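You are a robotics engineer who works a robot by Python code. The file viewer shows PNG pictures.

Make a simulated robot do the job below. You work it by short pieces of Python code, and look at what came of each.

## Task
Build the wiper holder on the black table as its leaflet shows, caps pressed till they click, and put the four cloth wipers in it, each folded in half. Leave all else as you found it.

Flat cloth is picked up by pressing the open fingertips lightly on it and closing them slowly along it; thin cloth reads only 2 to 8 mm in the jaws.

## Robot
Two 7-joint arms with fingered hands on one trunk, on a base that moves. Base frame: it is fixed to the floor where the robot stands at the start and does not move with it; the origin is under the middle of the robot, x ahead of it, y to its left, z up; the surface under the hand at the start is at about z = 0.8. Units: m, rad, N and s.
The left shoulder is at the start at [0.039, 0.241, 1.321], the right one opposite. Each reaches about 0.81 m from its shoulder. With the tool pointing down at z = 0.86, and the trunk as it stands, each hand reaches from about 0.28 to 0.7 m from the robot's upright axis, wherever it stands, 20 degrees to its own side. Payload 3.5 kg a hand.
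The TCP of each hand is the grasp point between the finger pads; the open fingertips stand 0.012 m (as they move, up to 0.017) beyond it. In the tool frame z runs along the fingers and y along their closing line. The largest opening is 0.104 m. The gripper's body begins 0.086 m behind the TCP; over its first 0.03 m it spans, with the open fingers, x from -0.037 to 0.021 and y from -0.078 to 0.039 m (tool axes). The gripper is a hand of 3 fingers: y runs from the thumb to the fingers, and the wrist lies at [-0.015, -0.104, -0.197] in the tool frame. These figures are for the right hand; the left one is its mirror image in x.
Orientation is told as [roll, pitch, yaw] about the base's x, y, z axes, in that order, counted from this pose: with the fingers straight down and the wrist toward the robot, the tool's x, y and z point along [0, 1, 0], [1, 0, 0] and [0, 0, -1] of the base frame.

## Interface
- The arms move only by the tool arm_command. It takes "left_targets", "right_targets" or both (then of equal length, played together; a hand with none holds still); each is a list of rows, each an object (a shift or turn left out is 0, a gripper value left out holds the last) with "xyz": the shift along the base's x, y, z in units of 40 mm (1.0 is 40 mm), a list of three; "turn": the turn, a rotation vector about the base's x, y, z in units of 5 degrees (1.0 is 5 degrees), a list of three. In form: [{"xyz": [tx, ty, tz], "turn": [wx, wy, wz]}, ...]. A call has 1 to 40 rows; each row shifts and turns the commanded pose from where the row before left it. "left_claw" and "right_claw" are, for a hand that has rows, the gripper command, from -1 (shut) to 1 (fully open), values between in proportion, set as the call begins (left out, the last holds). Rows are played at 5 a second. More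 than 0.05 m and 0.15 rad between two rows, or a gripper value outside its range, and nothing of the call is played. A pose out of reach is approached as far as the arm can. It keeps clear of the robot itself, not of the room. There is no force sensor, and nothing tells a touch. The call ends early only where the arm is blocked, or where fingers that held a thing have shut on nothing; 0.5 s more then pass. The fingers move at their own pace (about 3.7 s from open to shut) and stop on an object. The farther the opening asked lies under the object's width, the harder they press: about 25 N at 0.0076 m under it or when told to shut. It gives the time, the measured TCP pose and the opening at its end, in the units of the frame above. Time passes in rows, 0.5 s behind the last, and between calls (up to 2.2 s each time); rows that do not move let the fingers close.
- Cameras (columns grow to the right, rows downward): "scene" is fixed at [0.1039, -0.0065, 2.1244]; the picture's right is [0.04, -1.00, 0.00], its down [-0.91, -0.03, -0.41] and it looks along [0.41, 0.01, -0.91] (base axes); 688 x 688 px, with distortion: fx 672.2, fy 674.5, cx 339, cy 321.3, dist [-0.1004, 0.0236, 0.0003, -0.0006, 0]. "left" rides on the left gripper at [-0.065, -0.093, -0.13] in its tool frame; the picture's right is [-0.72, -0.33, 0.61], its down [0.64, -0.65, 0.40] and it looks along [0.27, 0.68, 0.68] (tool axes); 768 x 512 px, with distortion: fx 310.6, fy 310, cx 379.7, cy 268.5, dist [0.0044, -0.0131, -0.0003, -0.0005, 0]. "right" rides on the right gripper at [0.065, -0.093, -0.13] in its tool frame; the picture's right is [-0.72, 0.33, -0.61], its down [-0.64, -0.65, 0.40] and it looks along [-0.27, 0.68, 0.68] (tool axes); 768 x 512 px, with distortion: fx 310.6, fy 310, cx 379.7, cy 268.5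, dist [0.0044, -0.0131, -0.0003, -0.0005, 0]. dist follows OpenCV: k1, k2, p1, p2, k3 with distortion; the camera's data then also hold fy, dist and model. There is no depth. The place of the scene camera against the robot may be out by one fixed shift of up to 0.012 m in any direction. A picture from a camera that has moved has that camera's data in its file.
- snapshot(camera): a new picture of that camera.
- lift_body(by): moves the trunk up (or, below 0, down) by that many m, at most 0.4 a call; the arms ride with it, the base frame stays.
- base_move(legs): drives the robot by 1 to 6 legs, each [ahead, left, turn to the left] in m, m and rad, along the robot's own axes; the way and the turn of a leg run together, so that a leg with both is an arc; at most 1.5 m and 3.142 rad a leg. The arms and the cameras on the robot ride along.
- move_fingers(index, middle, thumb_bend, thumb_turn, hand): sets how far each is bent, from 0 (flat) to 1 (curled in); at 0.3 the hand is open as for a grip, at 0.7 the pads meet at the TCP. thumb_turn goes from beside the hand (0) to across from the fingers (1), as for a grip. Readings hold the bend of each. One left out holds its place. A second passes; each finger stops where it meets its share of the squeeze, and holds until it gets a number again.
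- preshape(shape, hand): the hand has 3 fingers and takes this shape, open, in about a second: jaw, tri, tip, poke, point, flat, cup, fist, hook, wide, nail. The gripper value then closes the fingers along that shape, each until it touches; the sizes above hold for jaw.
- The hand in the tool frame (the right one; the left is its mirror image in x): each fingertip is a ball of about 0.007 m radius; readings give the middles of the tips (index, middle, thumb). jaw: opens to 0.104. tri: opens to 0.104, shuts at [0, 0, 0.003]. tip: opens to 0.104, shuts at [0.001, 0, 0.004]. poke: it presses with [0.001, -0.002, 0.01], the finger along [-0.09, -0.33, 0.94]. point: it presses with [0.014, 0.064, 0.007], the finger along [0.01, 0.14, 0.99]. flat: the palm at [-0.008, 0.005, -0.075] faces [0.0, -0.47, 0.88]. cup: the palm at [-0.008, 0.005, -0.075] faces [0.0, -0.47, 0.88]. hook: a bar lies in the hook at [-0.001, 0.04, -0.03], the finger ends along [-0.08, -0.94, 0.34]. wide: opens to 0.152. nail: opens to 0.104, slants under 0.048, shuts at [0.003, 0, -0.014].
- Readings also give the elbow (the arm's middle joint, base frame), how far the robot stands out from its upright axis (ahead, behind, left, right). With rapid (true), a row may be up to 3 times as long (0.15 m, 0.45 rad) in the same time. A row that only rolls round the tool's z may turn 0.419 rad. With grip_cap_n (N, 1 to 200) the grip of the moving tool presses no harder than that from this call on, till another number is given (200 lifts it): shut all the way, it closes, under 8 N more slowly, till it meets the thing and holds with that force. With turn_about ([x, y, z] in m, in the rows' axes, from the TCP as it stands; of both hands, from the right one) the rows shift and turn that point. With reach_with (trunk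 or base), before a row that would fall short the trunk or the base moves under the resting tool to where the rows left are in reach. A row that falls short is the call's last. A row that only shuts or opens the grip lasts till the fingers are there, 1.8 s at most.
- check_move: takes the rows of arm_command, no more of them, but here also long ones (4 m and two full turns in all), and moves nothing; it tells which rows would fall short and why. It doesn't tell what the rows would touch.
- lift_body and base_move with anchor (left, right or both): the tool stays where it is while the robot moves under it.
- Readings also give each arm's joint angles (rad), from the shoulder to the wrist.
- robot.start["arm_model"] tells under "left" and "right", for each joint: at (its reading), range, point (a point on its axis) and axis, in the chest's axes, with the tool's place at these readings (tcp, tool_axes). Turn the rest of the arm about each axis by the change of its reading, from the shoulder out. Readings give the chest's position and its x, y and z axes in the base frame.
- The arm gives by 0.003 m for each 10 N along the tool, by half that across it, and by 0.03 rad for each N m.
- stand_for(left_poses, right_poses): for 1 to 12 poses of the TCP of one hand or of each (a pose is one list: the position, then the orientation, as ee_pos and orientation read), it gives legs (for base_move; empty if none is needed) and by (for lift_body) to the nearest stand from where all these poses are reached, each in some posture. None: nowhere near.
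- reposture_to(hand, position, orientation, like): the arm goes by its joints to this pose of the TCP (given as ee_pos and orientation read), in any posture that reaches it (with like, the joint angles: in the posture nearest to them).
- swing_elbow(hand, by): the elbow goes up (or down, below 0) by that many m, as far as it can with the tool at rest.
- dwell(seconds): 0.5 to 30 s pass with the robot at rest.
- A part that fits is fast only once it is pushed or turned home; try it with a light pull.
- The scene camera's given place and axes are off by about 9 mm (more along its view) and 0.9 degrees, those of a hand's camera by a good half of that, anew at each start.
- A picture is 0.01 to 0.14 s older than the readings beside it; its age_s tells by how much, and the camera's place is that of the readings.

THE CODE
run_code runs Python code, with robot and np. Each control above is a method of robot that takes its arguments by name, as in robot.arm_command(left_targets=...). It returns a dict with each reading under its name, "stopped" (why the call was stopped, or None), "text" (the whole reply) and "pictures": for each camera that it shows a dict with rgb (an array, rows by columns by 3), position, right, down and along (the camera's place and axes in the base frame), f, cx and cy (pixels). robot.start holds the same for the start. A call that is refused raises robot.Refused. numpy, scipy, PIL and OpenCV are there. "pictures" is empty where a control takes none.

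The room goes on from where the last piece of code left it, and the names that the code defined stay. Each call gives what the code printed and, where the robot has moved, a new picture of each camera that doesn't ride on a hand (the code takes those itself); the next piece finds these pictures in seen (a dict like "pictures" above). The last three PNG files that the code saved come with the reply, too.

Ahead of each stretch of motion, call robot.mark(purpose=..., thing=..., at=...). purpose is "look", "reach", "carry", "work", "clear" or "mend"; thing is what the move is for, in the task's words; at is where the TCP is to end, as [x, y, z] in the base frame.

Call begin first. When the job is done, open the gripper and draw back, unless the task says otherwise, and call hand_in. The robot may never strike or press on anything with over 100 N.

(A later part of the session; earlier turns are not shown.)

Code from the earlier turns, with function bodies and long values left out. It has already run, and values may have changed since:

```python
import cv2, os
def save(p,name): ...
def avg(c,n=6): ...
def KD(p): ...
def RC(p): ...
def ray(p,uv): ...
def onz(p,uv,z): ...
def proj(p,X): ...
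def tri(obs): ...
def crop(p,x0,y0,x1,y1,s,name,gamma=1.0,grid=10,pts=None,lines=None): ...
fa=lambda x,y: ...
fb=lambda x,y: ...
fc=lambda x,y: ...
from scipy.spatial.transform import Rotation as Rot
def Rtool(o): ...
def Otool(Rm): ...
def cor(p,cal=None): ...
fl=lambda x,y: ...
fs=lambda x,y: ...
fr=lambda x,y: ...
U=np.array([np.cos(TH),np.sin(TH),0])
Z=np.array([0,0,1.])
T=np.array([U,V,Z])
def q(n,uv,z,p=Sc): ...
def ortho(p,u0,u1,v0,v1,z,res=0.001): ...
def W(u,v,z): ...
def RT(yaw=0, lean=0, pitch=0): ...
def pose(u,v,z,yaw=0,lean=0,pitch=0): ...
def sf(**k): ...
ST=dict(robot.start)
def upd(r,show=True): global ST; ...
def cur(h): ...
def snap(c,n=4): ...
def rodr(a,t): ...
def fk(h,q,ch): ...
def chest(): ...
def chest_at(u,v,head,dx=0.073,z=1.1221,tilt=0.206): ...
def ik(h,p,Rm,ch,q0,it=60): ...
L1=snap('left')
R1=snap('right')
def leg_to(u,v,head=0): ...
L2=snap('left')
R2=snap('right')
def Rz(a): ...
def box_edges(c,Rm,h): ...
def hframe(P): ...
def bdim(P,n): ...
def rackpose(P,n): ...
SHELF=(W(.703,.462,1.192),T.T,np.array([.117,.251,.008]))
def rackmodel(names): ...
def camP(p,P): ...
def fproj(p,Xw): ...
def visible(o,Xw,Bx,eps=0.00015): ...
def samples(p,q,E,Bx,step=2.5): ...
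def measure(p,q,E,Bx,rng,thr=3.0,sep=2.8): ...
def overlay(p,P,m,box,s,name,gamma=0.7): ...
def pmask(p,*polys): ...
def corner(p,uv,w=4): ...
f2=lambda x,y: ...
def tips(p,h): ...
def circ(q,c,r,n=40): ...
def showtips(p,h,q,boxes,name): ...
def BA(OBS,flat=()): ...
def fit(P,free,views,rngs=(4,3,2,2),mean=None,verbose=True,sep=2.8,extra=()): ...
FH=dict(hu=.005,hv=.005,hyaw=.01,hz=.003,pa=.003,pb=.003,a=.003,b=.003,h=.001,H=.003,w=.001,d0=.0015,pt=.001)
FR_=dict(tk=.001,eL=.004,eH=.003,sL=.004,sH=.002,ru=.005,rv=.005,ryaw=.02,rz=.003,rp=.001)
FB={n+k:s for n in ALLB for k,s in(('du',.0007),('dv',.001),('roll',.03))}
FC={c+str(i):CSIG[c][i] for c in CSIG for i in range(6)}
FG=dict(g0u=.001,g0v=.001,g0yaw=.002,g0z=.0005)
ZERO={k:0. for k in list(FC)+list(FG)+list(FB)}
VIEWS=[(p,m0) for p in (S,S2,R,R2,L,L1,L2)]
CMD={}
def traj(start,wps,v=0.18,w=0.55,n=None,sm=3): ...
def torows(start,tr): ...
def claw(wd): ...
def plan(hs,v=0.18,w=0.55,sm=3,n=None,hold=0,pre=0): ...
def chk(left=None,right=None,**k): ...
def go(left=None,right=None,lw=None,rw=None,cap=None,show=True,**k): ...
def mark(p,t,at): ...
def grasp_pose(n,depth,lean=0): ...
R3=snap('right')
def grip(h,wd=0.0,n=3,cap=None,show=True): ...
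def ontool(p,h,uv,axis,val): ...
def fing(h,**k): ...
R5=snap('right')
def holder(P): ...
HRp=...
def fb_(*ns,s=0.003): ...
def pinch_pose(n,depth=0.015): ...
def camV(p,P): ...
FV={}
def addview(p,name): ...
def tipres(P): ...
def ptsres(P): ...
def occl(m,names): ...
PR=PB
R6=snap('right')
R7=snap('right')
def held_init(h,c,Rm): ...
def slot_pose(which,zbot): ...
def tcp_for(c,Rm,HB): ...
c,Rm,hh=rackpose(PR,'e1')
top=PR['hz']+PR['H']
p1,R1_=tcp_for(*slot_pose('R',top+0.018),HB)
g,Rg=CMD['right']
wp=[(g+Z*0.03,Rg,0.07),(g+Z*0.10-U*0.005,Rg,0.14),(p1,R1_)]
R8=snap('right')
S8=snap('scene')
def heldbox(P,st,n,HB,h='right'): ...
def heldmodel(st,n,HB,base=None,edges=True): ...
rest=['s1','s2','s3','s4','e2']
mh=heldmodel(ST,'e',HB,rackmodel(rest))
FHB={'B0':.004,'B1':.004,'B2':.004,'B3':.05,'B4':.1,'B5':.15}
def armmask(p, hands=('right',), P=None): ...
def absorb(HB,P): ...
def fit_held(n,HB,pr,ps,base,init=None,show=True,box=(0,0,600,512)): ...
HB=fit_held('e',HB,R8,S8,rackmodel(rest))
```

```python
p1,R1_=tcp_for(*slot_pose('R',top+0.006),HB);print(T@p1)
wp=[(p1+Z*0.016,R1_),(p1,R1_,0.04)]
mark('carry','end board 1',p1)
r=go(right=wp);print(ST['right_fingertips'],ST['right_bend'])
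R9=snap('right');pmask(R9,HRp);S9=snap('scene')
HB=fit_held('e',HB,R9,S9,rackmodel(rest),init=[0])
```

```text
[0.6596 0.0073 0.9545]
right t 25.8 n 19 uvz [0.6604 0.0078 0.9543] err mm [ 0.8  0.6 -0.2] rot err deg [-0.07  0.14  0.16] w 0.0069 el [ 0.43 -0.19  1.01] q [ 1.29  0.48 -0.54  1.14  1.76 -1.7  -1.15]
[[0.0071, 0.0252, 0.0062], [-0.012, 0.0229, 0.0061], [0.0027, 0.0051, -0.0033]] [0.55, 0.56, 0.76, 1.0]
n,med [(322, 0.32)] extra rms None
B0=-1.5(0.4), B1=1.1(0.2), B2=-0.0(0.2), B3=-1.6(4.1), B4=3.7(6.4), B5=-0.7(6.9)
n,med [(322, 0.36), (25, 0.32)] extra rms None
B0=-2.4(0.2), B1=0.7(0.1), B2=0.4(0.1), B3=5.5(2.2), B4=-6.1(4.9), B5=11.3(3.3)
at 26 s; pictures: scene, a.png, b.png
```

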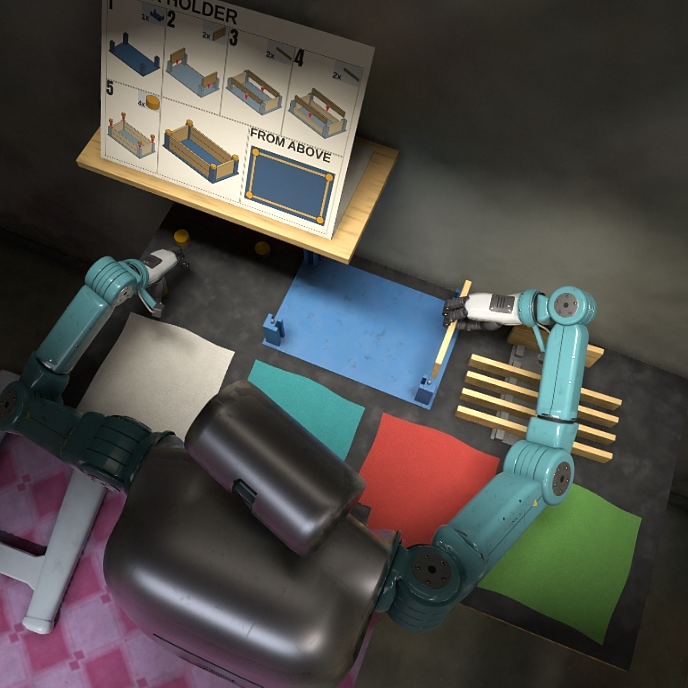

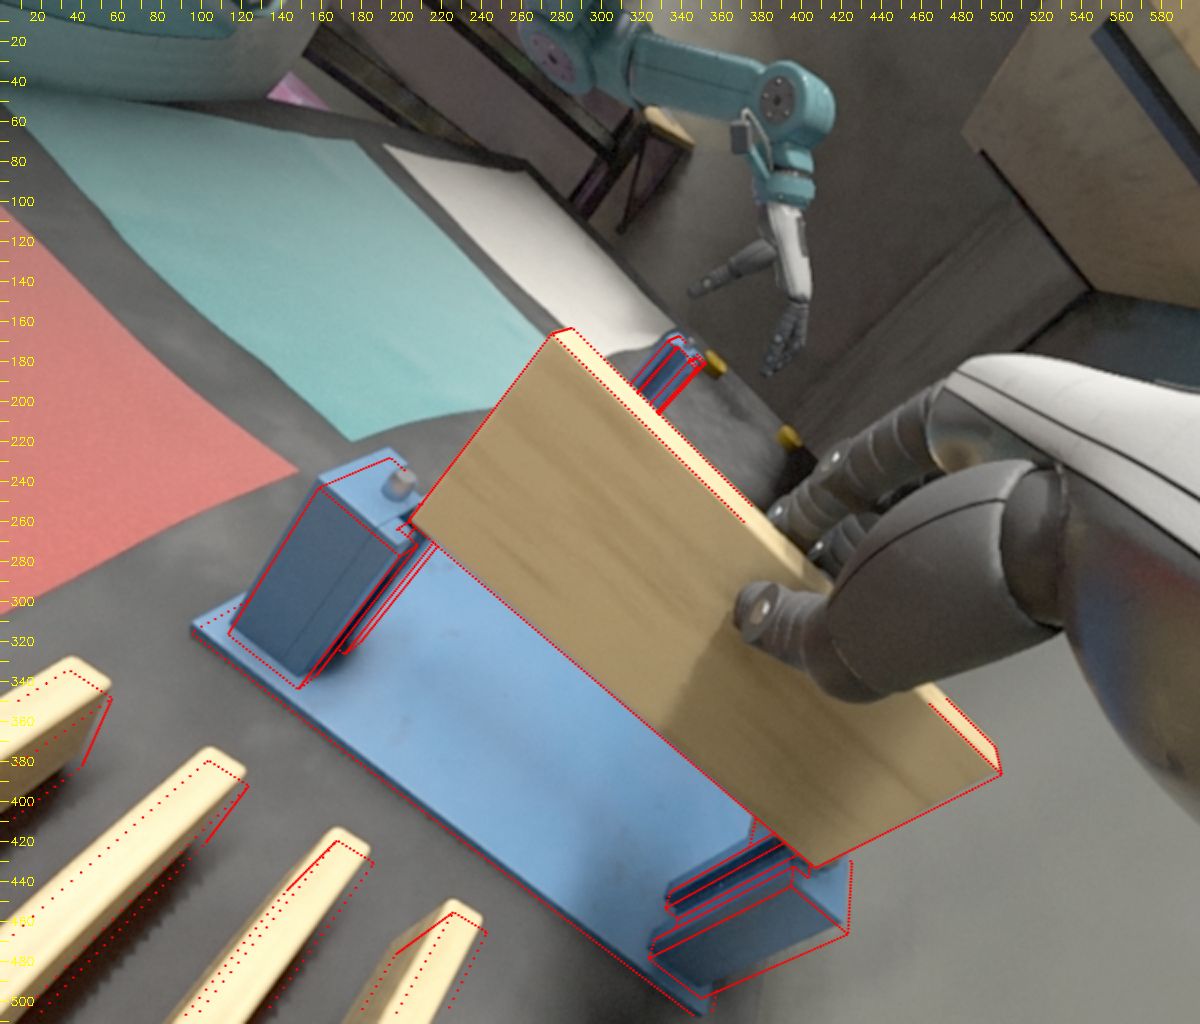

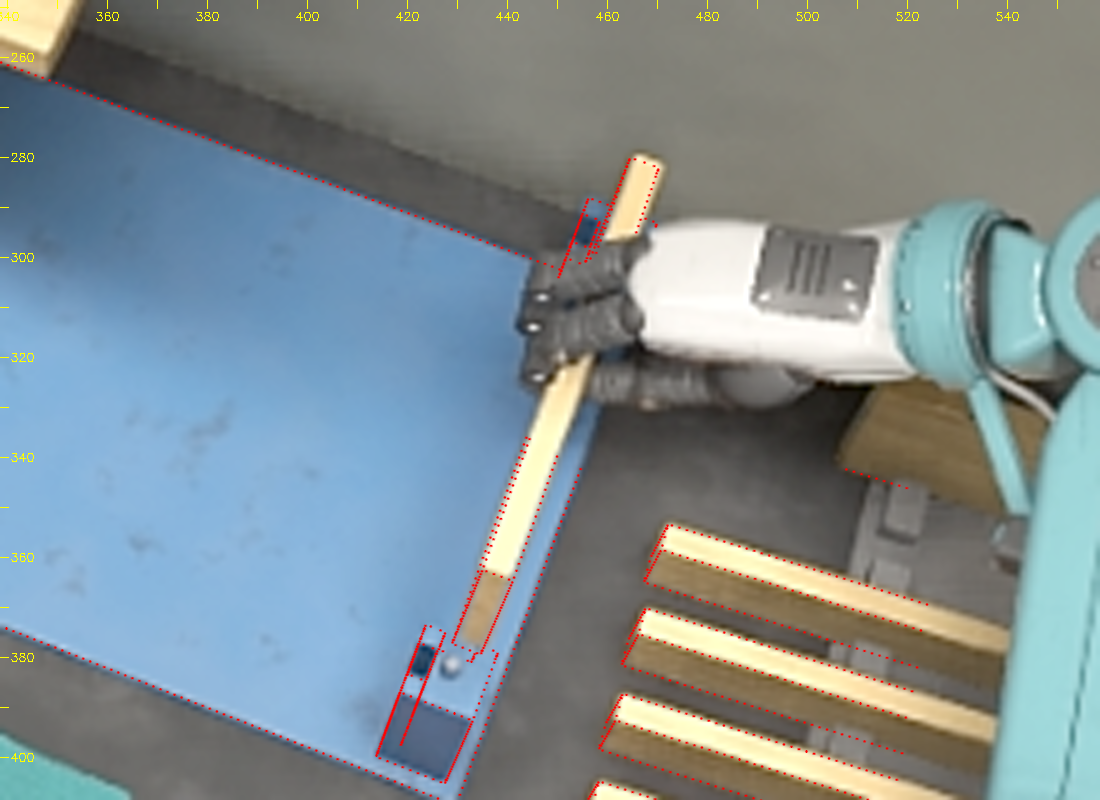

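```python
def mount(p,h):
    st=p['st'];Rt=Rtool(st[h+'_orientation']);return Rt.T@(p['position']-st[h+'_ee_pos']),RC(p)@Rt
for p in (R1,R2,R3,R5,R6,R7,R8,R9): m=mount(p,'right');print(m[0],Rot.from_matrix(m[1]).as_rotvec())
for p in (L1,L2): m=mount(p,'left');print(m[0],Rot.from_matrix(m[1]).as_rotvec())
R10=snap('right');pmask(R10,HRp);m=mount(R10,'right');print(m[0],Rot.from_matrix(m[1]).as_rotvec());print(R9['position'],R10['position'],np.abs(R9['rgb'].astype(float)-R10['rgb']).mean())
print(robot.snapshot(camera='right')['text'])
```

```text
[ 0.0638 -0.0933 -0.13  ] [ 0.6764 -0.8376 -2.3456]
[ 0.0639 -0.0928 -0.13  ] [ 0.6762 -0.8368 -2.3456]
[ 0.0638 -0.0929 -0.1301] [ 0.6763 -0.8357 -2.3449]
[ 0.0639 -0.093  -0.1298] [ 0.6773 -0.8377 -2.3442]
[ 0.0638 -0.0931 -0.1299] [ 0.6769 -0.8372 -2.3444]
[ 0.0639 -0.0929 -0.13  ] [ 0.6775 -0.8359 -2.3458]
[ 0.0638 -0.0928 -0.1299] [ 0.677  -0.8364 -2.3454]
[ 0.0648 -0.0942 -0.1303] [ 0.6774 -0.8369 -2.3443]
[-0.0649 -0.0927 -0.1293] [0.6794 0.8354 2.3456]
[-0.0648 -0.0929 -0.1293] [0.6787 0.8355 2.3448]
[ 0.0648 -0.0942 -0.1303] [ 0.6774 -0.8369 -2.3443]
[ 0.5311 -0.3255  1.0461] [ 0.5311 -0.3255  1.0461] 2.8185560438368054
taken
at 26 s; pictures: none, as the robot has not moved
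```

```python
MNT={'right':(np.array([0.0648,-0.093,-0.13]),mount(R6,'right')[1]),'left':(np.array([-0.0648,-0.093,-0.13]),mount(L2,'left')[1])}
def toolpose(p):
    a,M=MNT[p['cam']];Rt=RC(p).T@M;return p['position']-Rt@a,Rt
def wbox(P,c,Rm,n):
    e=np.array([P['B'+str(k)] for k in range(6)]);an=np.linalg.norm(e[3:])
    return c+Rm@e[:3],Rm@rodr(e[3:]/max(an,1e-12),an),bdim(P,n)
def wmodel(c,Rm,n,base,be=True,oe=True):
    def m(P):
        E,Bx=base(P);b=wbox(P,c,Rm,n)
        return (E if oe else [])+(box_edges(*b) if be else []),Bx+[b]
    return m
addview(R10,'R10')
c,Rm,_=heldbox(PR,ST,'e',HB)
mo=wmodel(c,Rm,'e',rackmodel(['s1','s2','s3','s4']),be=False)
fv=lambda n,s=.003,r=.006:{n+'x'+str(i):[s,r][i//3] for i in range(6)}
P=fit(PR,fv('R10'),[(R10,mo)],(8,6,4,3,2))
overlay(R10,P,mo,(0,100,600,512),2,'a.png',0.6)
PR=P
VIEWS.append((R10,mo))
for k in FV: FV[k]=.0006 if int(k[-1])<3 else .002
for k in('u','v','z','yaw'): PR['gR'+k]=0.
PR=fit(PR,{**FH,**FR_,**FB,**FC,**FG,**FV},VIEWS,(2,2,2),mean=ZERO,extra=(tipres,ptsres))
PR_cal=dict(PR)
```

```text
n,med [(751, 0.18)] extra rms None
R10x0=1.6(0.2), R10x1=-3.3(0.3), R10x2=-0.5(0.2), R10x3=-0.4(1.3), R10x4=-1.5(0.9), R10x5=0.7(0.4)
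n,med [(751, 0.09), (741, 0.09), (1337, 0.11), (1306, 0.11), (224, 0.24), (43, 0.1), (170, 0.26), (1543, 0.14), (1075, 0.15), (751, 0.16)] extra rms 0.5281653642093491
hu=654.9(0.6), hv=190.0(0.5), hyaw=1.4(1.5), hz=805.4(0.8), pa=122.1(0.2), pb=187.6(0.3), a=100.3(0.2), b=165.4(0.3), h=14.9(0.0), H=81.9(0.2), w=6.8(0.1), d0=7.1(0.1), zt=799.5(0.9), tk=11.6(0.0), eL=182.1(0.5), eH=79.2(0.5), sL=312.6(0.6), sH=38.8(0.2), ru=556.0(0.7), rv=-201.9(0.7), ryaw=70.9(1.6), rz=807.3(0.8), rp=38.1(0.2), s1du=-0.0(0.5), s1dv=-0.2(0.4), s1roll=-1.9(3.3), s2du=0.1(0.4), s2dv=-0.1(0.4), s2roll=-8.5(2.0), s3du=-0.2(0.3), s3dv=-0.0(0.4), s3roll=-4.3(2.7), s4du=0.0(0.4), s4dv=-0.1(0.4), s4roll=-11.9(3.3), e1du=-0.1(0.5), e1dv=0.2(0.4), e1roll=-10.5(4.2), e2du=0.1(0.6), e2dv=0.3(0.4), e2roll=-13.9(10.2), scene0=-5.9(3.2), scene1=5.1(2.9), scene2=9.4(1.8), scene3=-5.4(2.1), scene4=1.5(2.3), scene5=-20.8(1.4), left0=-3.5(0.8), left1=0.9(0.7), left2=-3.7(1.0), left3=-5.4(1.9), left4=13.2(2.5), left5=-6.1(1.8), right0=-2.0(0.6), right1=6.2(0.5), right2=-6.5(0.6), right3=-0.6(1.4), right4=0.6(1.3), right5=2.4(1.3), g0u=0.1(0.6), g0v=-0.4(0.6), g0yaw=0.4(1.1), g0z=0.2(0.4), R0x0=0.0(0.5), R0x1=-0.1(0.5), R0x2=0.2(0.4), R0x3=0.3(1.2), R0x4=0.6(1.3), R0x5=-0.2(1.3), R2x0=-0.2(0.4), R2x1=0.0(0.5), R2x2=0.1(0.4), R2x3=-0.3(1.2), R2x4=-0.4(1.2), R2x5=-0.6(1.0), R3x0=-0.5(0.4), R3x1=0.3(0.4), R3x2=-0.0(0.3), R3x3=0.9(1.2), R3x4=-0.7(1.2), R3x5=-0.2(1.0), R5x0=0.4(0.4), R5x1=0.2(0.4), R5x2=-0.6(0.4), R5x3=0.6(1.2), R5x4=1.4(1.3), R5x5=-0.4(1.1), L0x0=-0.0(0.5), L0x1=-0.2(0.5), L0x2=0.2(0.5), L0x3=-1.0(1.5), L0x4=0.9(1.5), L0x5=-0.2(1.3), L1x0=0.0(0.5), L1x1=0.1(0.5), L1x2=-0.1(0.5), L1x3=0.1(1.6), L1x4=0.1(1.7), L1x5=0.1(1.4), L2x0=-0.1(0.5), L2x1=0.0(0.5), L2x2=0.2(0.5), L2x3=-0.4(1.7), L2x4=-0.2(1.7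), L2x5=-0.0(1.5), R10x0=0.5(0.5), R10x1=-0.5(0.6), R10x2=-0.1(0.3), R10x3=-0.8(1.3), R10x4=-1.0(1.3), R10x5=-0.1(1.1)
at 26 s; pictures: a.png
```

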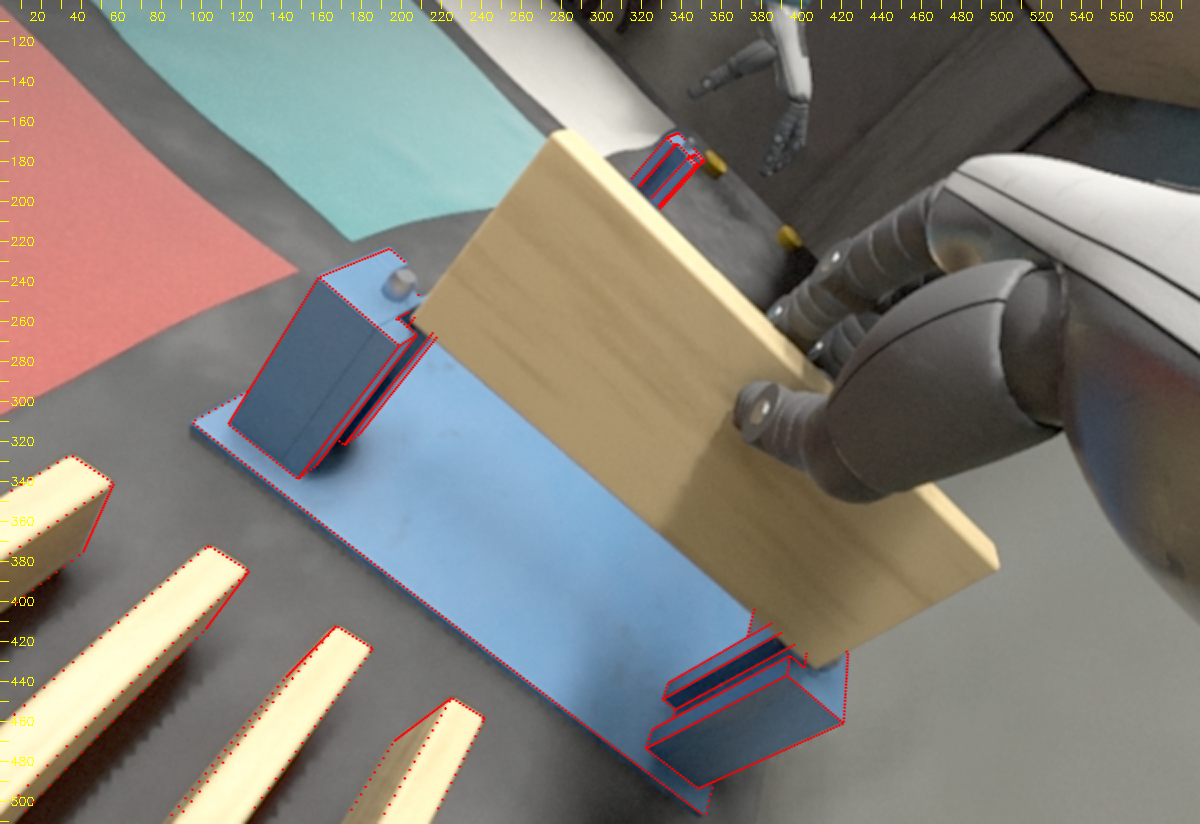

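```python
def board_err(c,Rm,which,n):
    c0,R0=slot_pose(which,0);h=bdim(PR,n);top=PR['hz']+PR['H'];out=[]
    for s in(1,-1):
        x=c+Rm@[0,s*h[1],-h[2]];d=R0.T@(x-c0);out.append(np.round([d[0]*1e3,(d[1]-s*h[1])*1e3,(x[2]-top)*1e3],2))
    print('bottom ends [across, along, above top] mm',out,'rot deg (about across, along, z)',np.round(np.degrees(Rot.from_matrix(R0.T@Rm).as_rotvec()),2))
def meas_board(pr,ps,c,Rm,n,base,which,rngs=(6,4,3,2,2),show=True):
    if 'mask' not in ps: ps['mask']=armmask(ps)
    m=wmodel(c,Rm,n,base,oe=False);z0={k:0 for k in FHB}
    P=fit(PR,FHB,[(pr,m)],rngs,mean=z0,verbose=False);board_err(*wbox(P,c,Rm,n)[:2],which,n)
    P=fit(P,FHB,[(pr,m),(ps,m)],(2,2),mean=z0);c2,R2_,_=wbox(P,c,Rm,n);board_err(c2,R2_,which,n)
    if show:
        mm=wmodel(c,Rm,n,base);overlay(pr,P,mm,(0,0,620,512),2,'a.png',0.6)
        cx,cy=proj(camV(ps,P),c2).astype(int);overlay(ps,P,mm,(cx-110,cy-80,min(688,cx+110),cy+80),5,'b.png')
    return c2,R2_
S10=snap('scene',8)
S10['mask']=np.zeros((688,688),np.uint8);cv2.fillPoly(S10['mask'],[np.array([(440,298),(465,292),(560,280),(600,290),(600,480),(540,480),(535,350),(505,332),(440,329)])],1)
c,Rm=meas_board(R10,S10,c,Rm,'e',rackmodel(rest),'R')
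```

```text
bottom ends [across, along, above top] mm [array([-3.89, -2.18,  5.35]), array([-3.66, -2.18,  5.54])] rot deg (about across, along, z) [-0.06  0.39  0.07]
n,med [(320, 0.24), (37, 0.07)] extra rms None
B0=-1.3(0.2), B1=-0.3(0.1), B2=0.2(0.1), B3=-10.1(2.1), B4=18.8(4.5), B5=-15.5(2.7)
bottom ends [across, along, above top] mm [array([-3.72, -2.2 ,  5.16]), array([-3.85, -2.19,  5.56])] rot deg (about across, along, z) [-0.13  0.79 -0.04]
at 26 s; pictures: a.png, b.png
```

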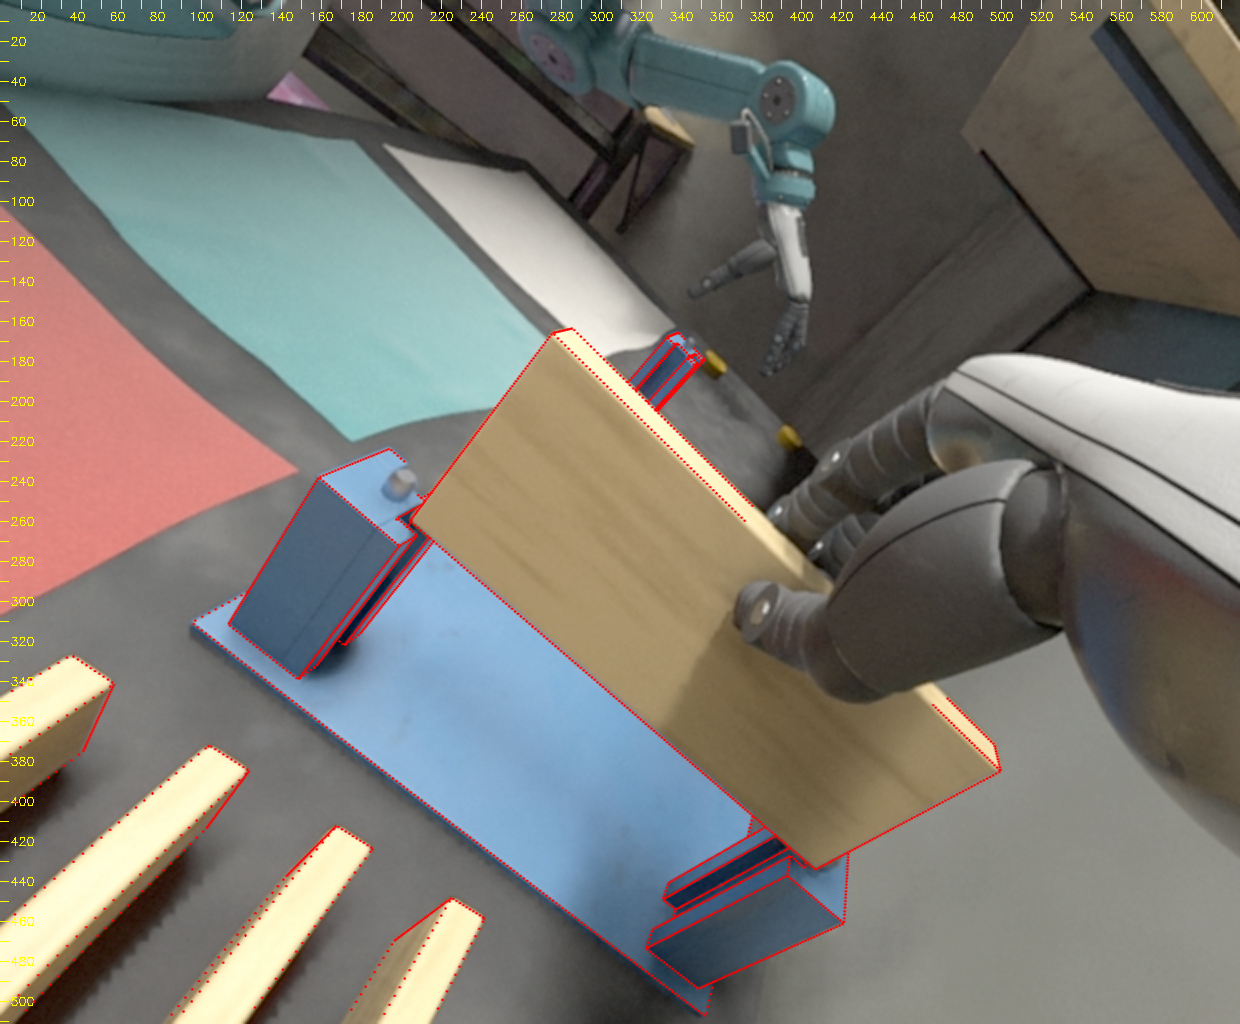

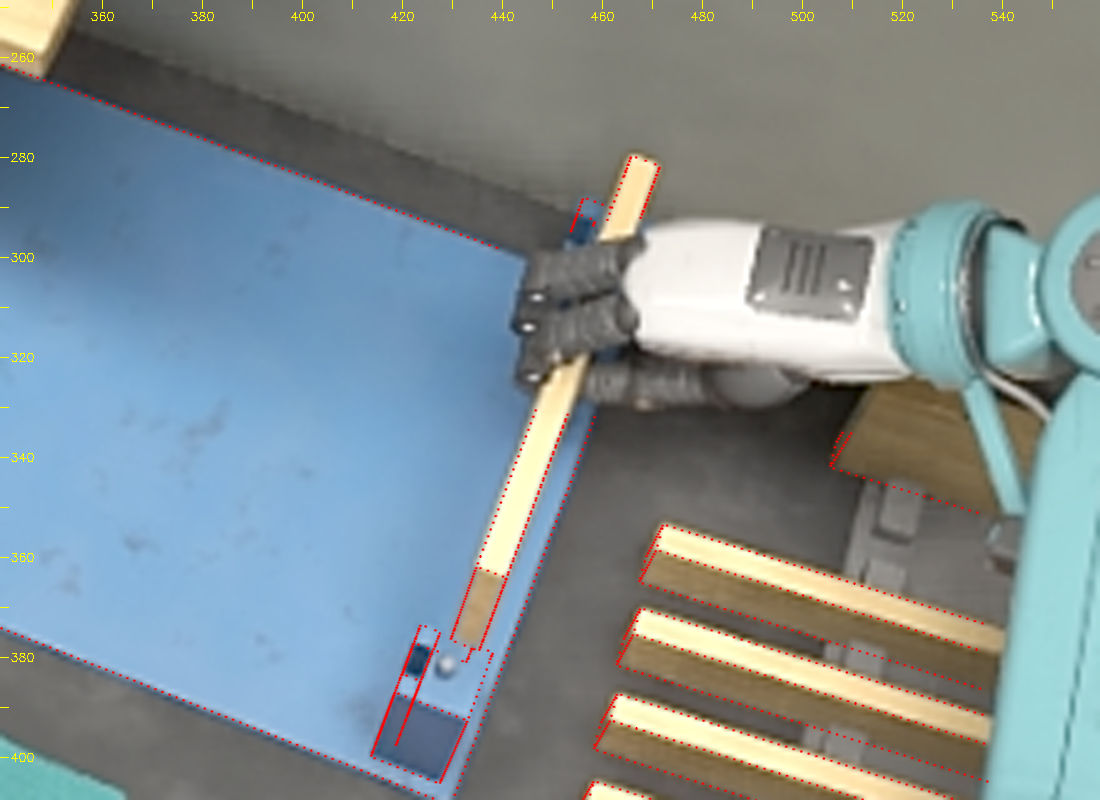

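```python
def corr(h,c,Rm,which,zbot):
    c0,R0=slot_pose(which,zbot);D=R0@Rm.T;p,Rt=CMD[h];return (c0+D@(p-c),D@Rt),(c0,R0)
top=PR['hz']+PR['H']
tg,(c,Rm)=corr('right',c,Rm,'R',top+0.002)
mark('carry','end board 1',tg[0])
r=go(right=[tg],n=3,sm=2)
NV=[11]
def look_board(c,Rm,n,names,which,smask=None,extra_base=None,show=True):
    global PR
    pr=snap('right');pmask(pr,HRp);ps=snap('scene',6);ps['mask']=armmask(ps) if smask is None else smask
    nm='V%d'%NV[0];NV[0]+=1;pr['id']=nm
    for i in range(6):PR[nm+'x'+str(i)]=0.
    base=extra_base or rackmodel(names)
    PR=fit(PR,fv(nm,.0015,.003),[(pr,wmodel(c,Rm,n,base,be=False))],(5,3,2,2))
    c,Rm=meas_board(pr,ps,c,Rm,n,base,which,show=show)
    return c,Rm,pr,ps
c,Rm,pr,ps=look_board(c,Rm,'e',['s1','s2','s3','s4'],'R',S10['mask'])
```

```text
right t 26.9 n 3 uvz [0.6582 0.0104 0.9508] err mm [ 0.7  0.2 -0.1] rot err deg [ 0.08 -0.1   0.16] w 0.0069 el [ 0.43 -0.2   1.01] q [ 1.27  0.49 -0.54  1.15  1.77 -1.68 -1.16]
n,med [(734, 0.19)] extra rms None
V11x0=0.2(0.2), V11x1=-0.7(0.2), V11x2=-1.6(0.2), V11x3=1.5(1.2), V11x4=-2.1(0.8), V11x5=-0.5(0.4)
bottom ends [across, along, above top] mm [array([-0.34, -0.09,  1.07]), array([ 0.05, -0.09,  1.38])] rot deg (about across, along, z) [-0.1  -0.75  0.12]
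n,med [(320, 0.25), (24, 0.1)] extra rms None
B0=-0.4(0.2), B1=0.0(0.1), B2=-0.9(0.1), B3=-3.2(2.2), B4=-4.8(4.8), B5=-0.2(2.9)
bottom ends [across, along, above top] mm [array([-0.16, -0.08,  0.85]), array([-0.19, -0.08,  1.44])] rot deg (about across, along, z) [-0.18 -0.27 -0.01]
at 27 s; pictures: scene, a.png, b.png
```

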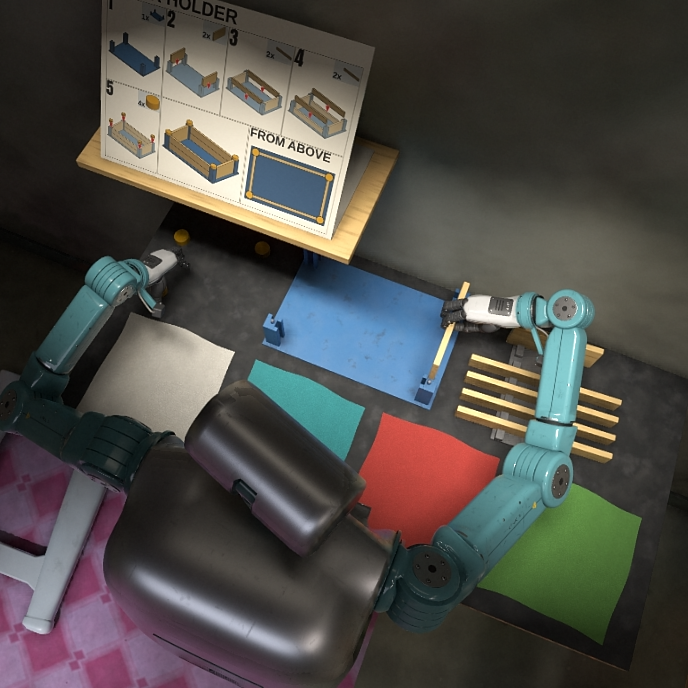

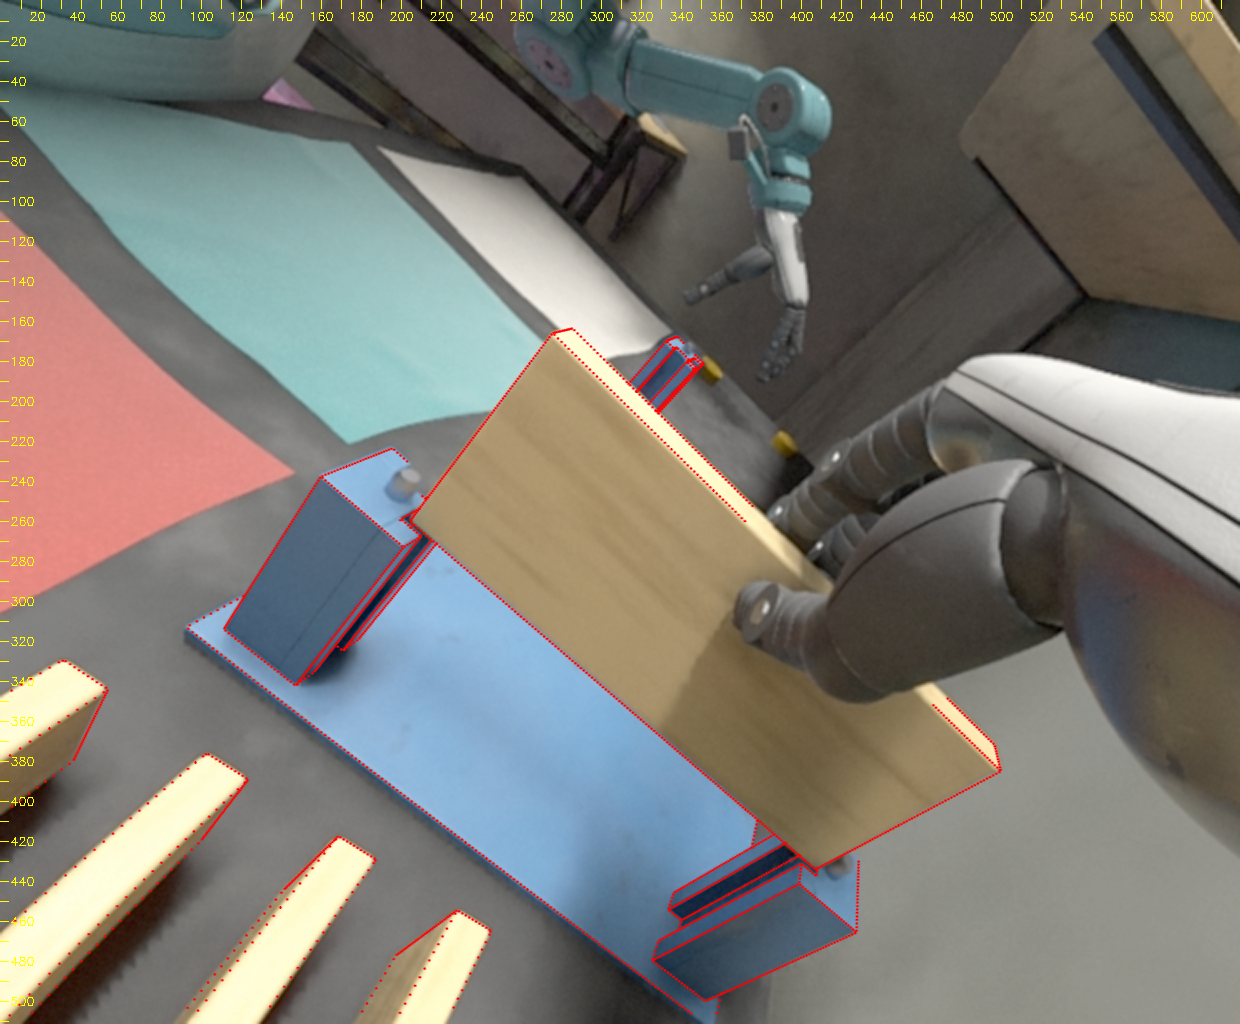

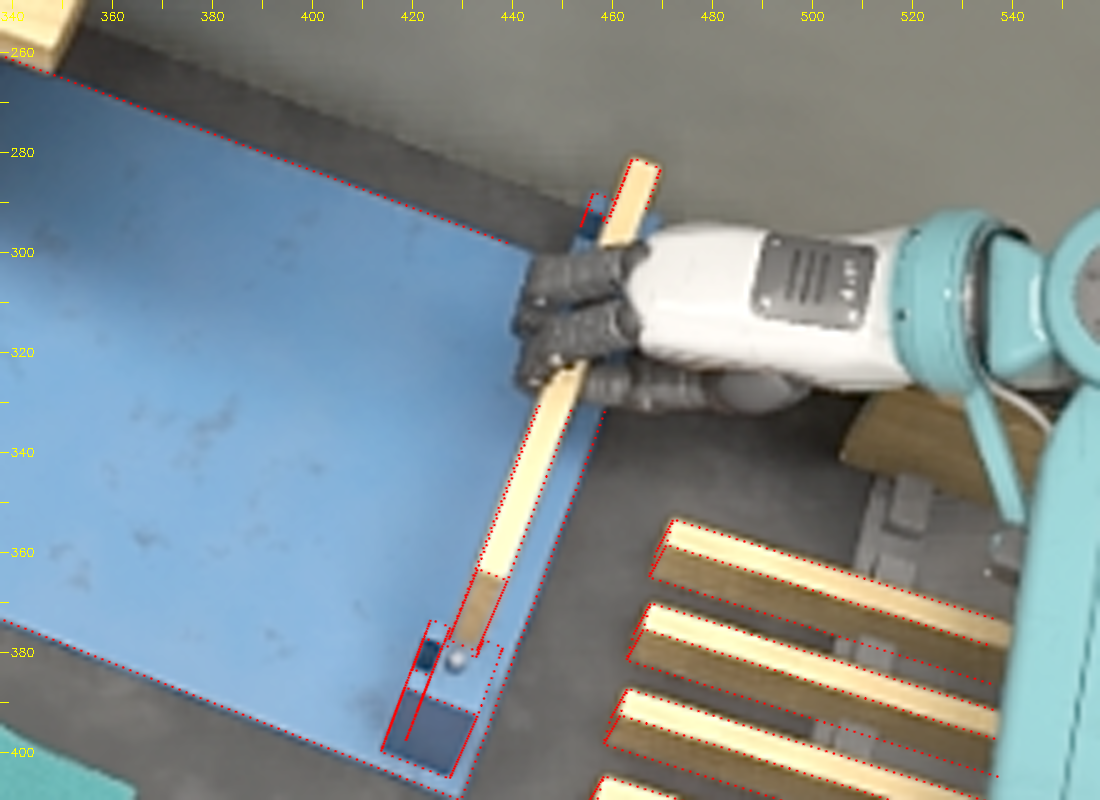

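```python
def down(h,d,v=0.05,**k):
    p,Rt=CMD[h];r=go(**{h:[(p-Z*d,Rt)]},v=v,**k);return (cur(h)[0]-CMD[h][0])[2] if h in CMD else 1
mark('carry','end board 1',CMD['right'][0]-Z*0.083)
e=down('right',0.008,0.02,sm=2);c=c-Z*0.008;print(ST['right_fingertips'])
c,Rm,pr,ps=look_board(c,Rm,'e',['s1','s2','s3','s4'],'R',S10['mask'])
```

```text
right t 27.9 n 4 uvz [0.6584 0.0104 0.9417] err mm [ 0.9  0.2 -1.2] rot err deg [-0.05 -0.01  0.2 ] w 0.0069 el [ 0.43 -0.19  1.  ] q [ 1.25  0.48 -0.54  1.15  1.76 -1.68 -1.17]
[[0.0071, 0.0252, 0.0062], [-0.012, 0.0229, 0.0061], [0.0027, 0.0051, -0.0033]]
n,med [(756, 0.18)] extra rms None
V12x0=0.7(0.2), V12x1=-0.6(0.2), V12x2=0.2(0.2), V12x3=-0.8(1.2), V12x4=-1.2(0.8), V12x5=-0.1(0.4)
bottom ends [across, along, above top] mm [array([-0.35, -0.56, -6.83]), array([-0.05, -0.56, -6.47])] rot deg (about across, along, z) [-0.11 -0.66  0.1 ]
n,med [(314, 0.27), (24, 0.14)] extra rms None
B0=0.0(0.2), B1=-0.5(0.2), B2=0.1(0.1), B3=-0.2(2.3), B4=2.7(4.7), B5=-0.7(3.1)
bottom ends [across, along, above top] mm [array([-0.18, -0.54, -7.04]), array([-0.33, -0.54, -6.42])] rot deg (about across, along, z) [-0.19 -0.12 -0.05]
at 28 s; pictures: scene, a.png, b.png
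```

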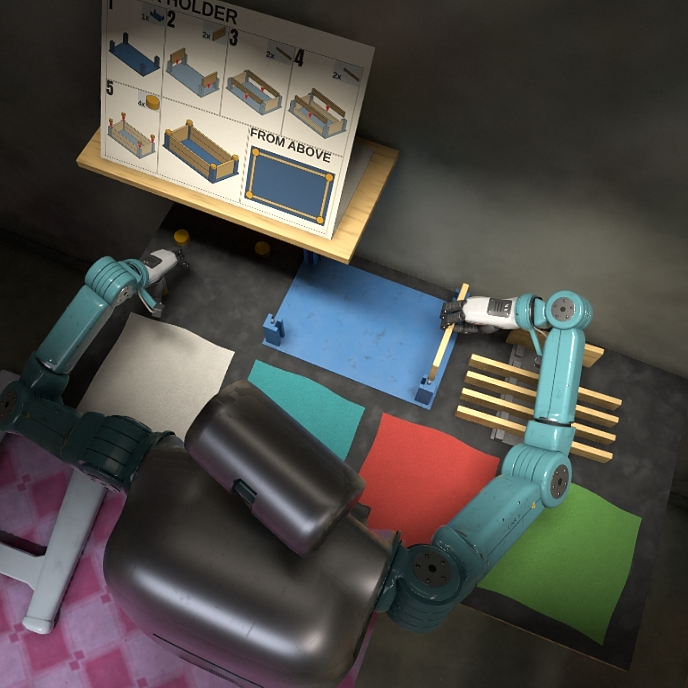

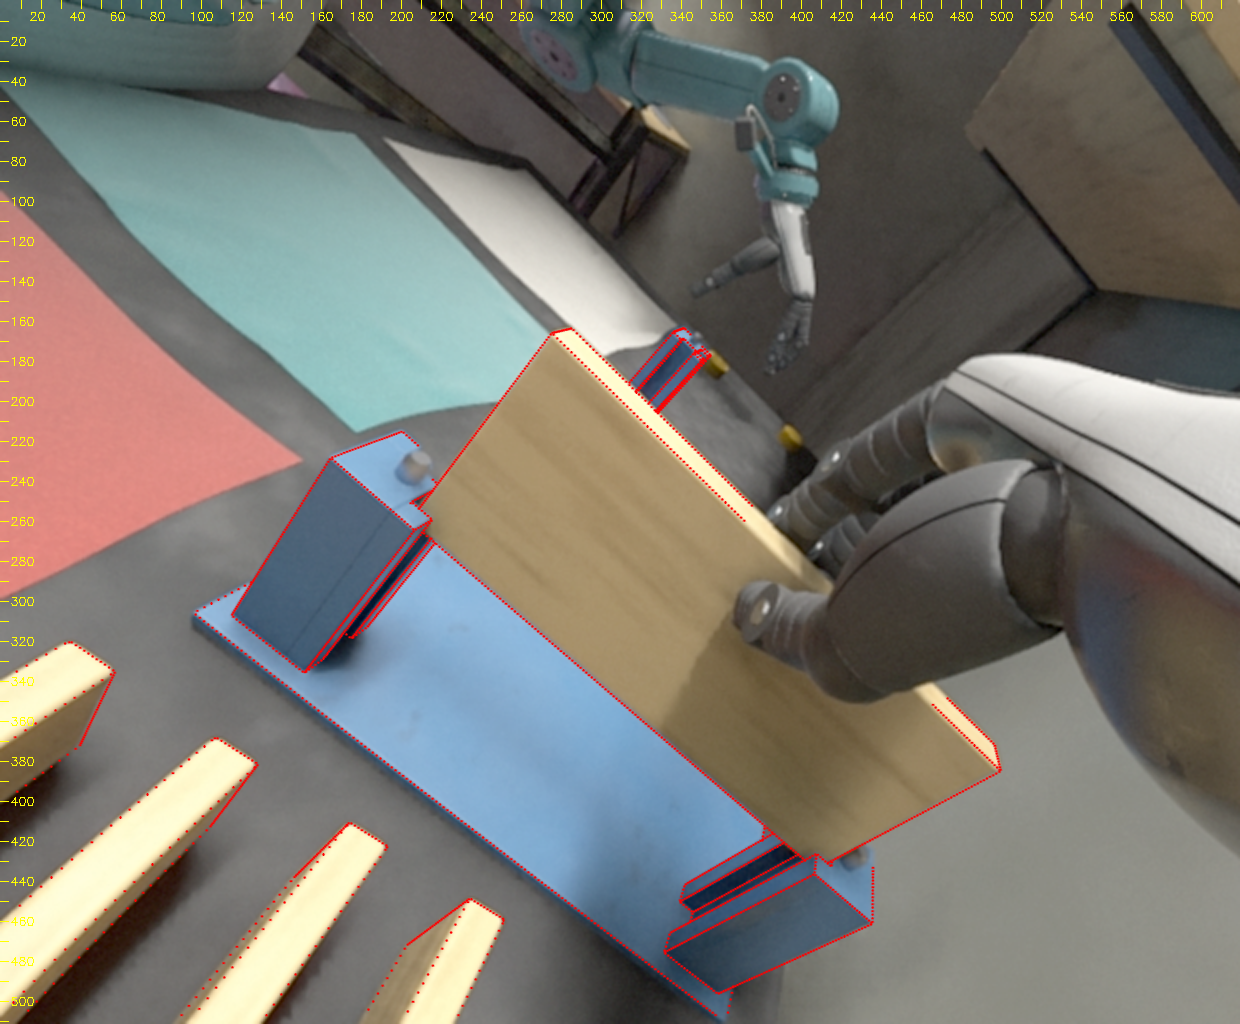

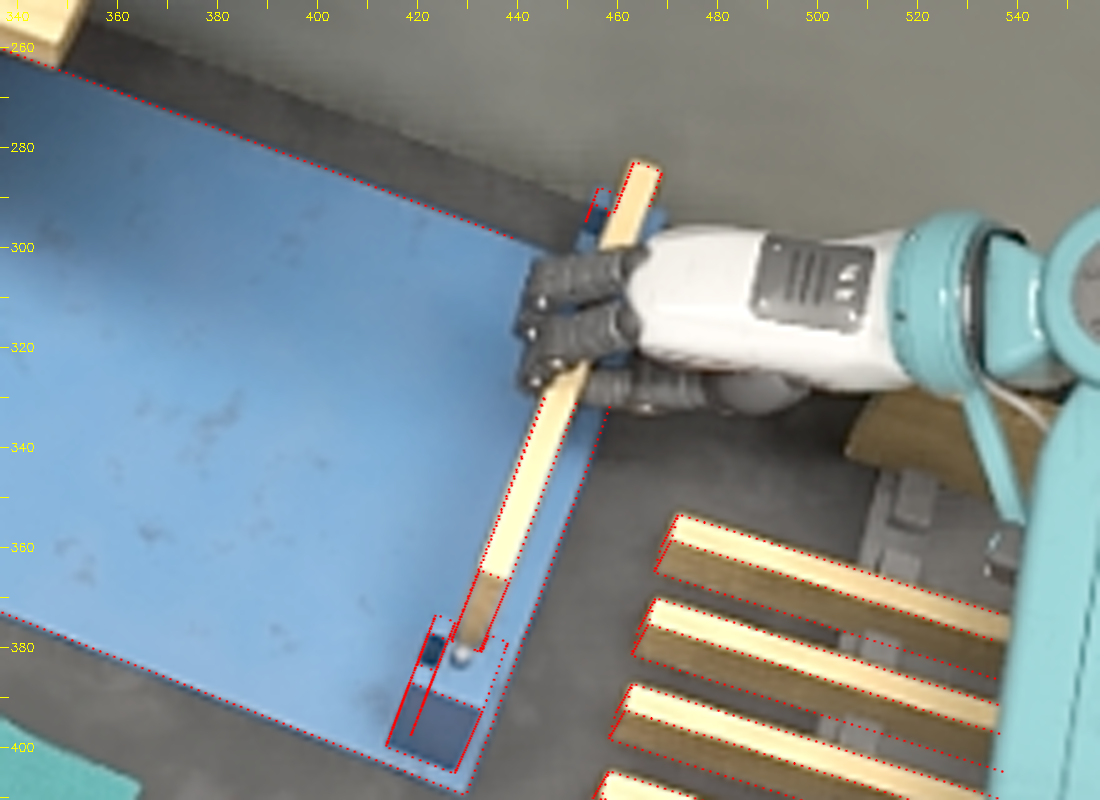

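```python
e=down('right',0.0745,0.06);print(ST['right_fingertips'])
Rq=snap('right');pmask(Rq,HRp)
def placed(P,which,level=0):
    c,Rm=slot_pose(which,0);h=bdim(P,'e' if which in'RL' else 's');c=c.copy();c[2]=P['hz']+h[2]+0.0004+level*0.040;return c,Rm,h
def scenemodel(rack,put):
    def m(P):
        E,Bx=holder(P)
        for b in [rackpose(P,n) for n in rack]+[placed(P,*w) for w in put]:
            E+=box_edges(*b);Bx.append(b)
        return E,Bx+[SHELF]
    return m
overlay(Rq,PR,scenemodel(rest,[('R',)]),(0,0,620,512),2,'a.png',0.6)
q=camV(R10,PR)
print('shelf under corner',T@onz(q,(481,66),1.182),'far bracket',T@onz(q,(490,75),1.178),T@onz(q,(546,143),1.178),'near bracket',[T@onz(q,uv,1.178) for uv in[(545,17),(552,11),(600,85)]])
```

```text
right t 30.0 n 9 uvz [0.6584 0.0102 0.8685] err mm [0.8 0.  0.1] rot err deg [-0.05 -0.01  0.2 ] w 0.0069 el [ 0.42 -0.19  0.98] q [ 1.15  0.48 -0.58  1.08  1.74 -1.6  -1.33]
[[0.0071, 0.0252, 0.0062], [-0.012, 0.0229, 0.0061], [0.0027, 0.0051, -0.0033]]
shelf under corner [0.5821 0.7105 1.182 ] far bracket [0.6102 0.6704 1.178 ] [0.8011 0.6549 1.178 ] near bracket [array([0.6092, 0.2655, 1.178 ]), array([0.6099, 0.2446, 1.178 ]), array([0.6955, 0.2556, 1.178 ])]
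at 30 s; pictures: scene, a.png
```

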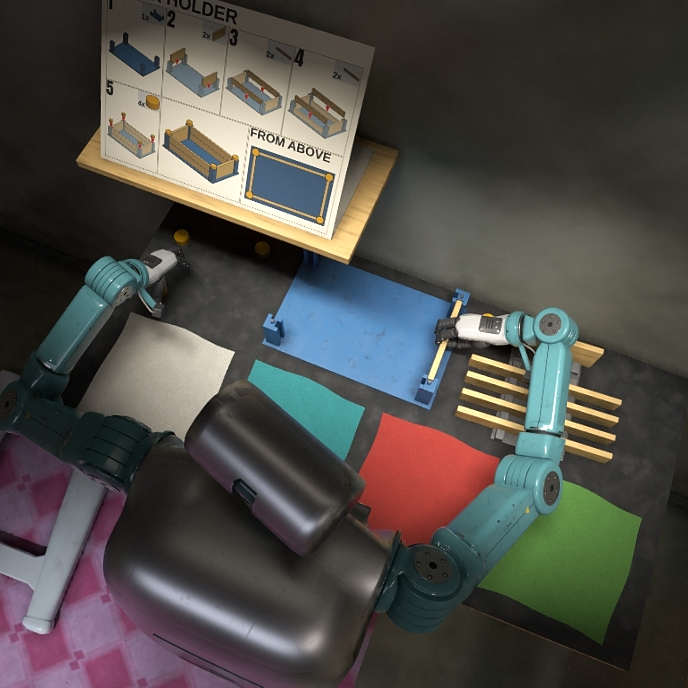

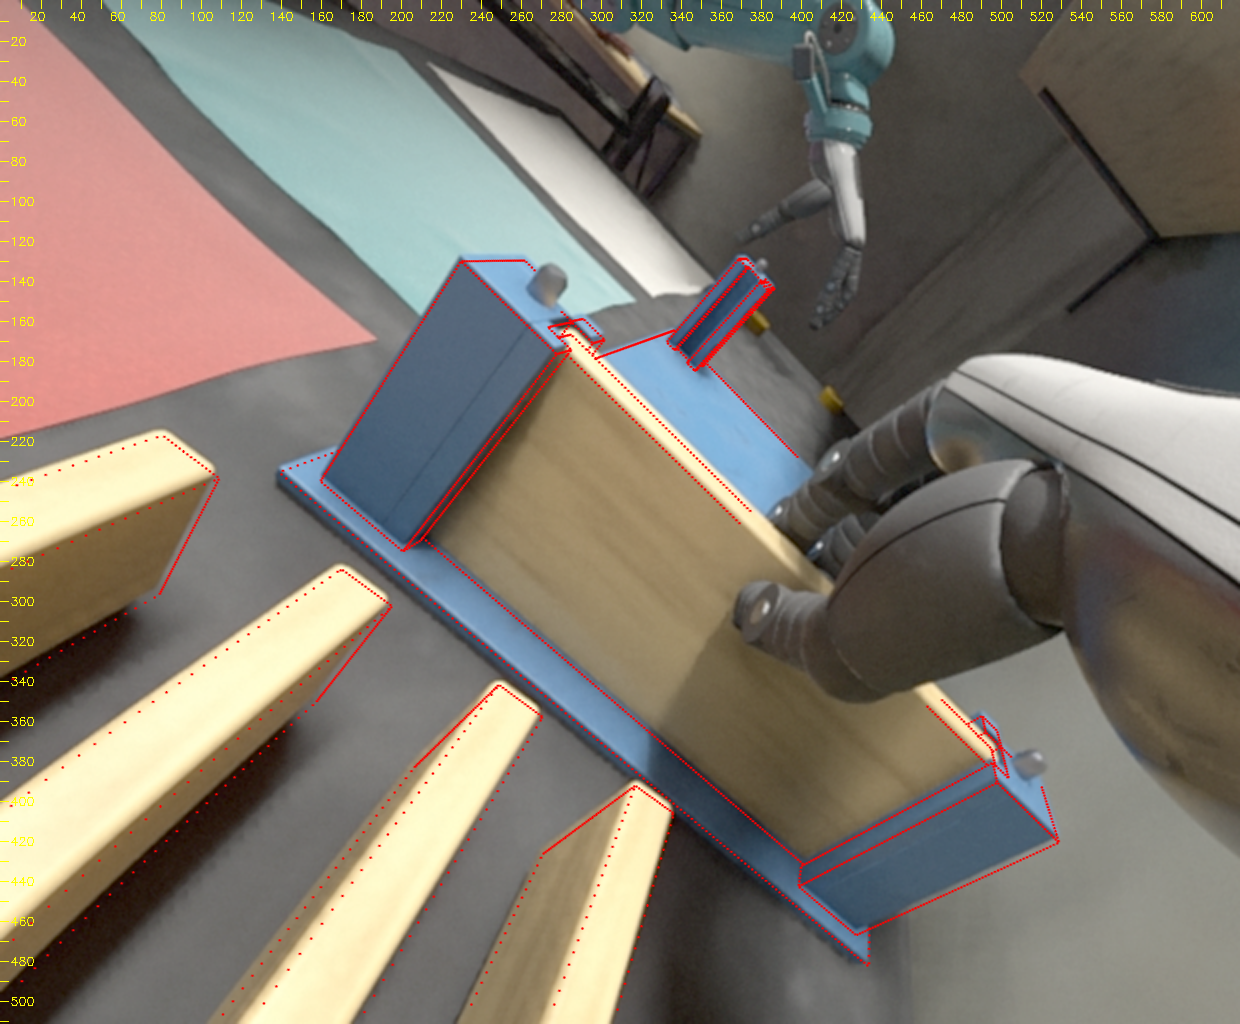

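```python
mark('clear','end board 1',CMD['right'][0]+Z*0.04)
fing('right',index=0.5,middle=0.5,thumb_bend=0.71)
g,Rg=pinch_pose('e2');print(T@g)
p,Rt=CMD['right']
wp=[(p+Z*0.045,Rt,0.1),(g+Z*0.045,Rg),(g+Z*0.024,Rg,0.08)]
chk(right=wp)
mark('reach','end board 2',g)
r=go(right=wp)
pr=snap('right');pmask(pr,HRp)
def local_fit(pr,m,extra={},rngs=(5,3,2,2)):
    global PR
    nm='V%d'%NV[0];NV[0]+=1;pr['id']=nm
    for i in range(6):PR[nm+'x'+str(i)]=0.
    PR=fit(PR,{**fv(nm,.0015,.003),**extra},[(pr,m)],rngs)
    return np.array([PR[nm+'x'+str(i)] for i in range(3)])
msc=scenemodel(rest,[('R',)])
e=local_fit(pr,msc,fb_('e2',s=0.001));overlay(pr,PR,msc,(0,0,620,512),2,'a.png',0.6)
g2,_=pinch_pose('e2');print(T@(g2-e),T@g)
```

```text
right t 31.0 bend [0.5, 0.5, 0.73, 1.0] tips [[0.0061, 0.0325, 0.0038], [-0.0114, 0.0324, 0.0043], [-0.0046, -0.0071, 0.0022]] w 0.0264 uvz [0.6584 0.0102 0.8686] None
[ 0.729  -0.1903  0.8715]
21 rows; ['every row is in reach']
right t 35.6 n 21 uvz [ 0.7289 -0.1894  0.895 ] err mm [-0.2  0.9 -0.5] rot err deg [-0.01  0.12 -0.03] w 0.0248 el [ 0.31 -0.29  0.96] q [ 0.8   0.87 -0.38  1.71  0.73 -1.02  0.33]
n,med [(843, 0.21)] extra rms None
V13x0=0.6(0.2), V13x1=0.5(0.4), V13x2=-0.5(0.2), V13x3=0.0(0.9), V13x4=3.3(1.1), V13x5=-1.1(1.0), e2du=1.0(0.3), e2dv=0.4(0.2), e2roll=-16.1(4.9)
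[ 0.7294 -0.1909  0.8719] [ 0.729  -0.1903  0.8715]
at 36 s; pictures: scene, a.png
```

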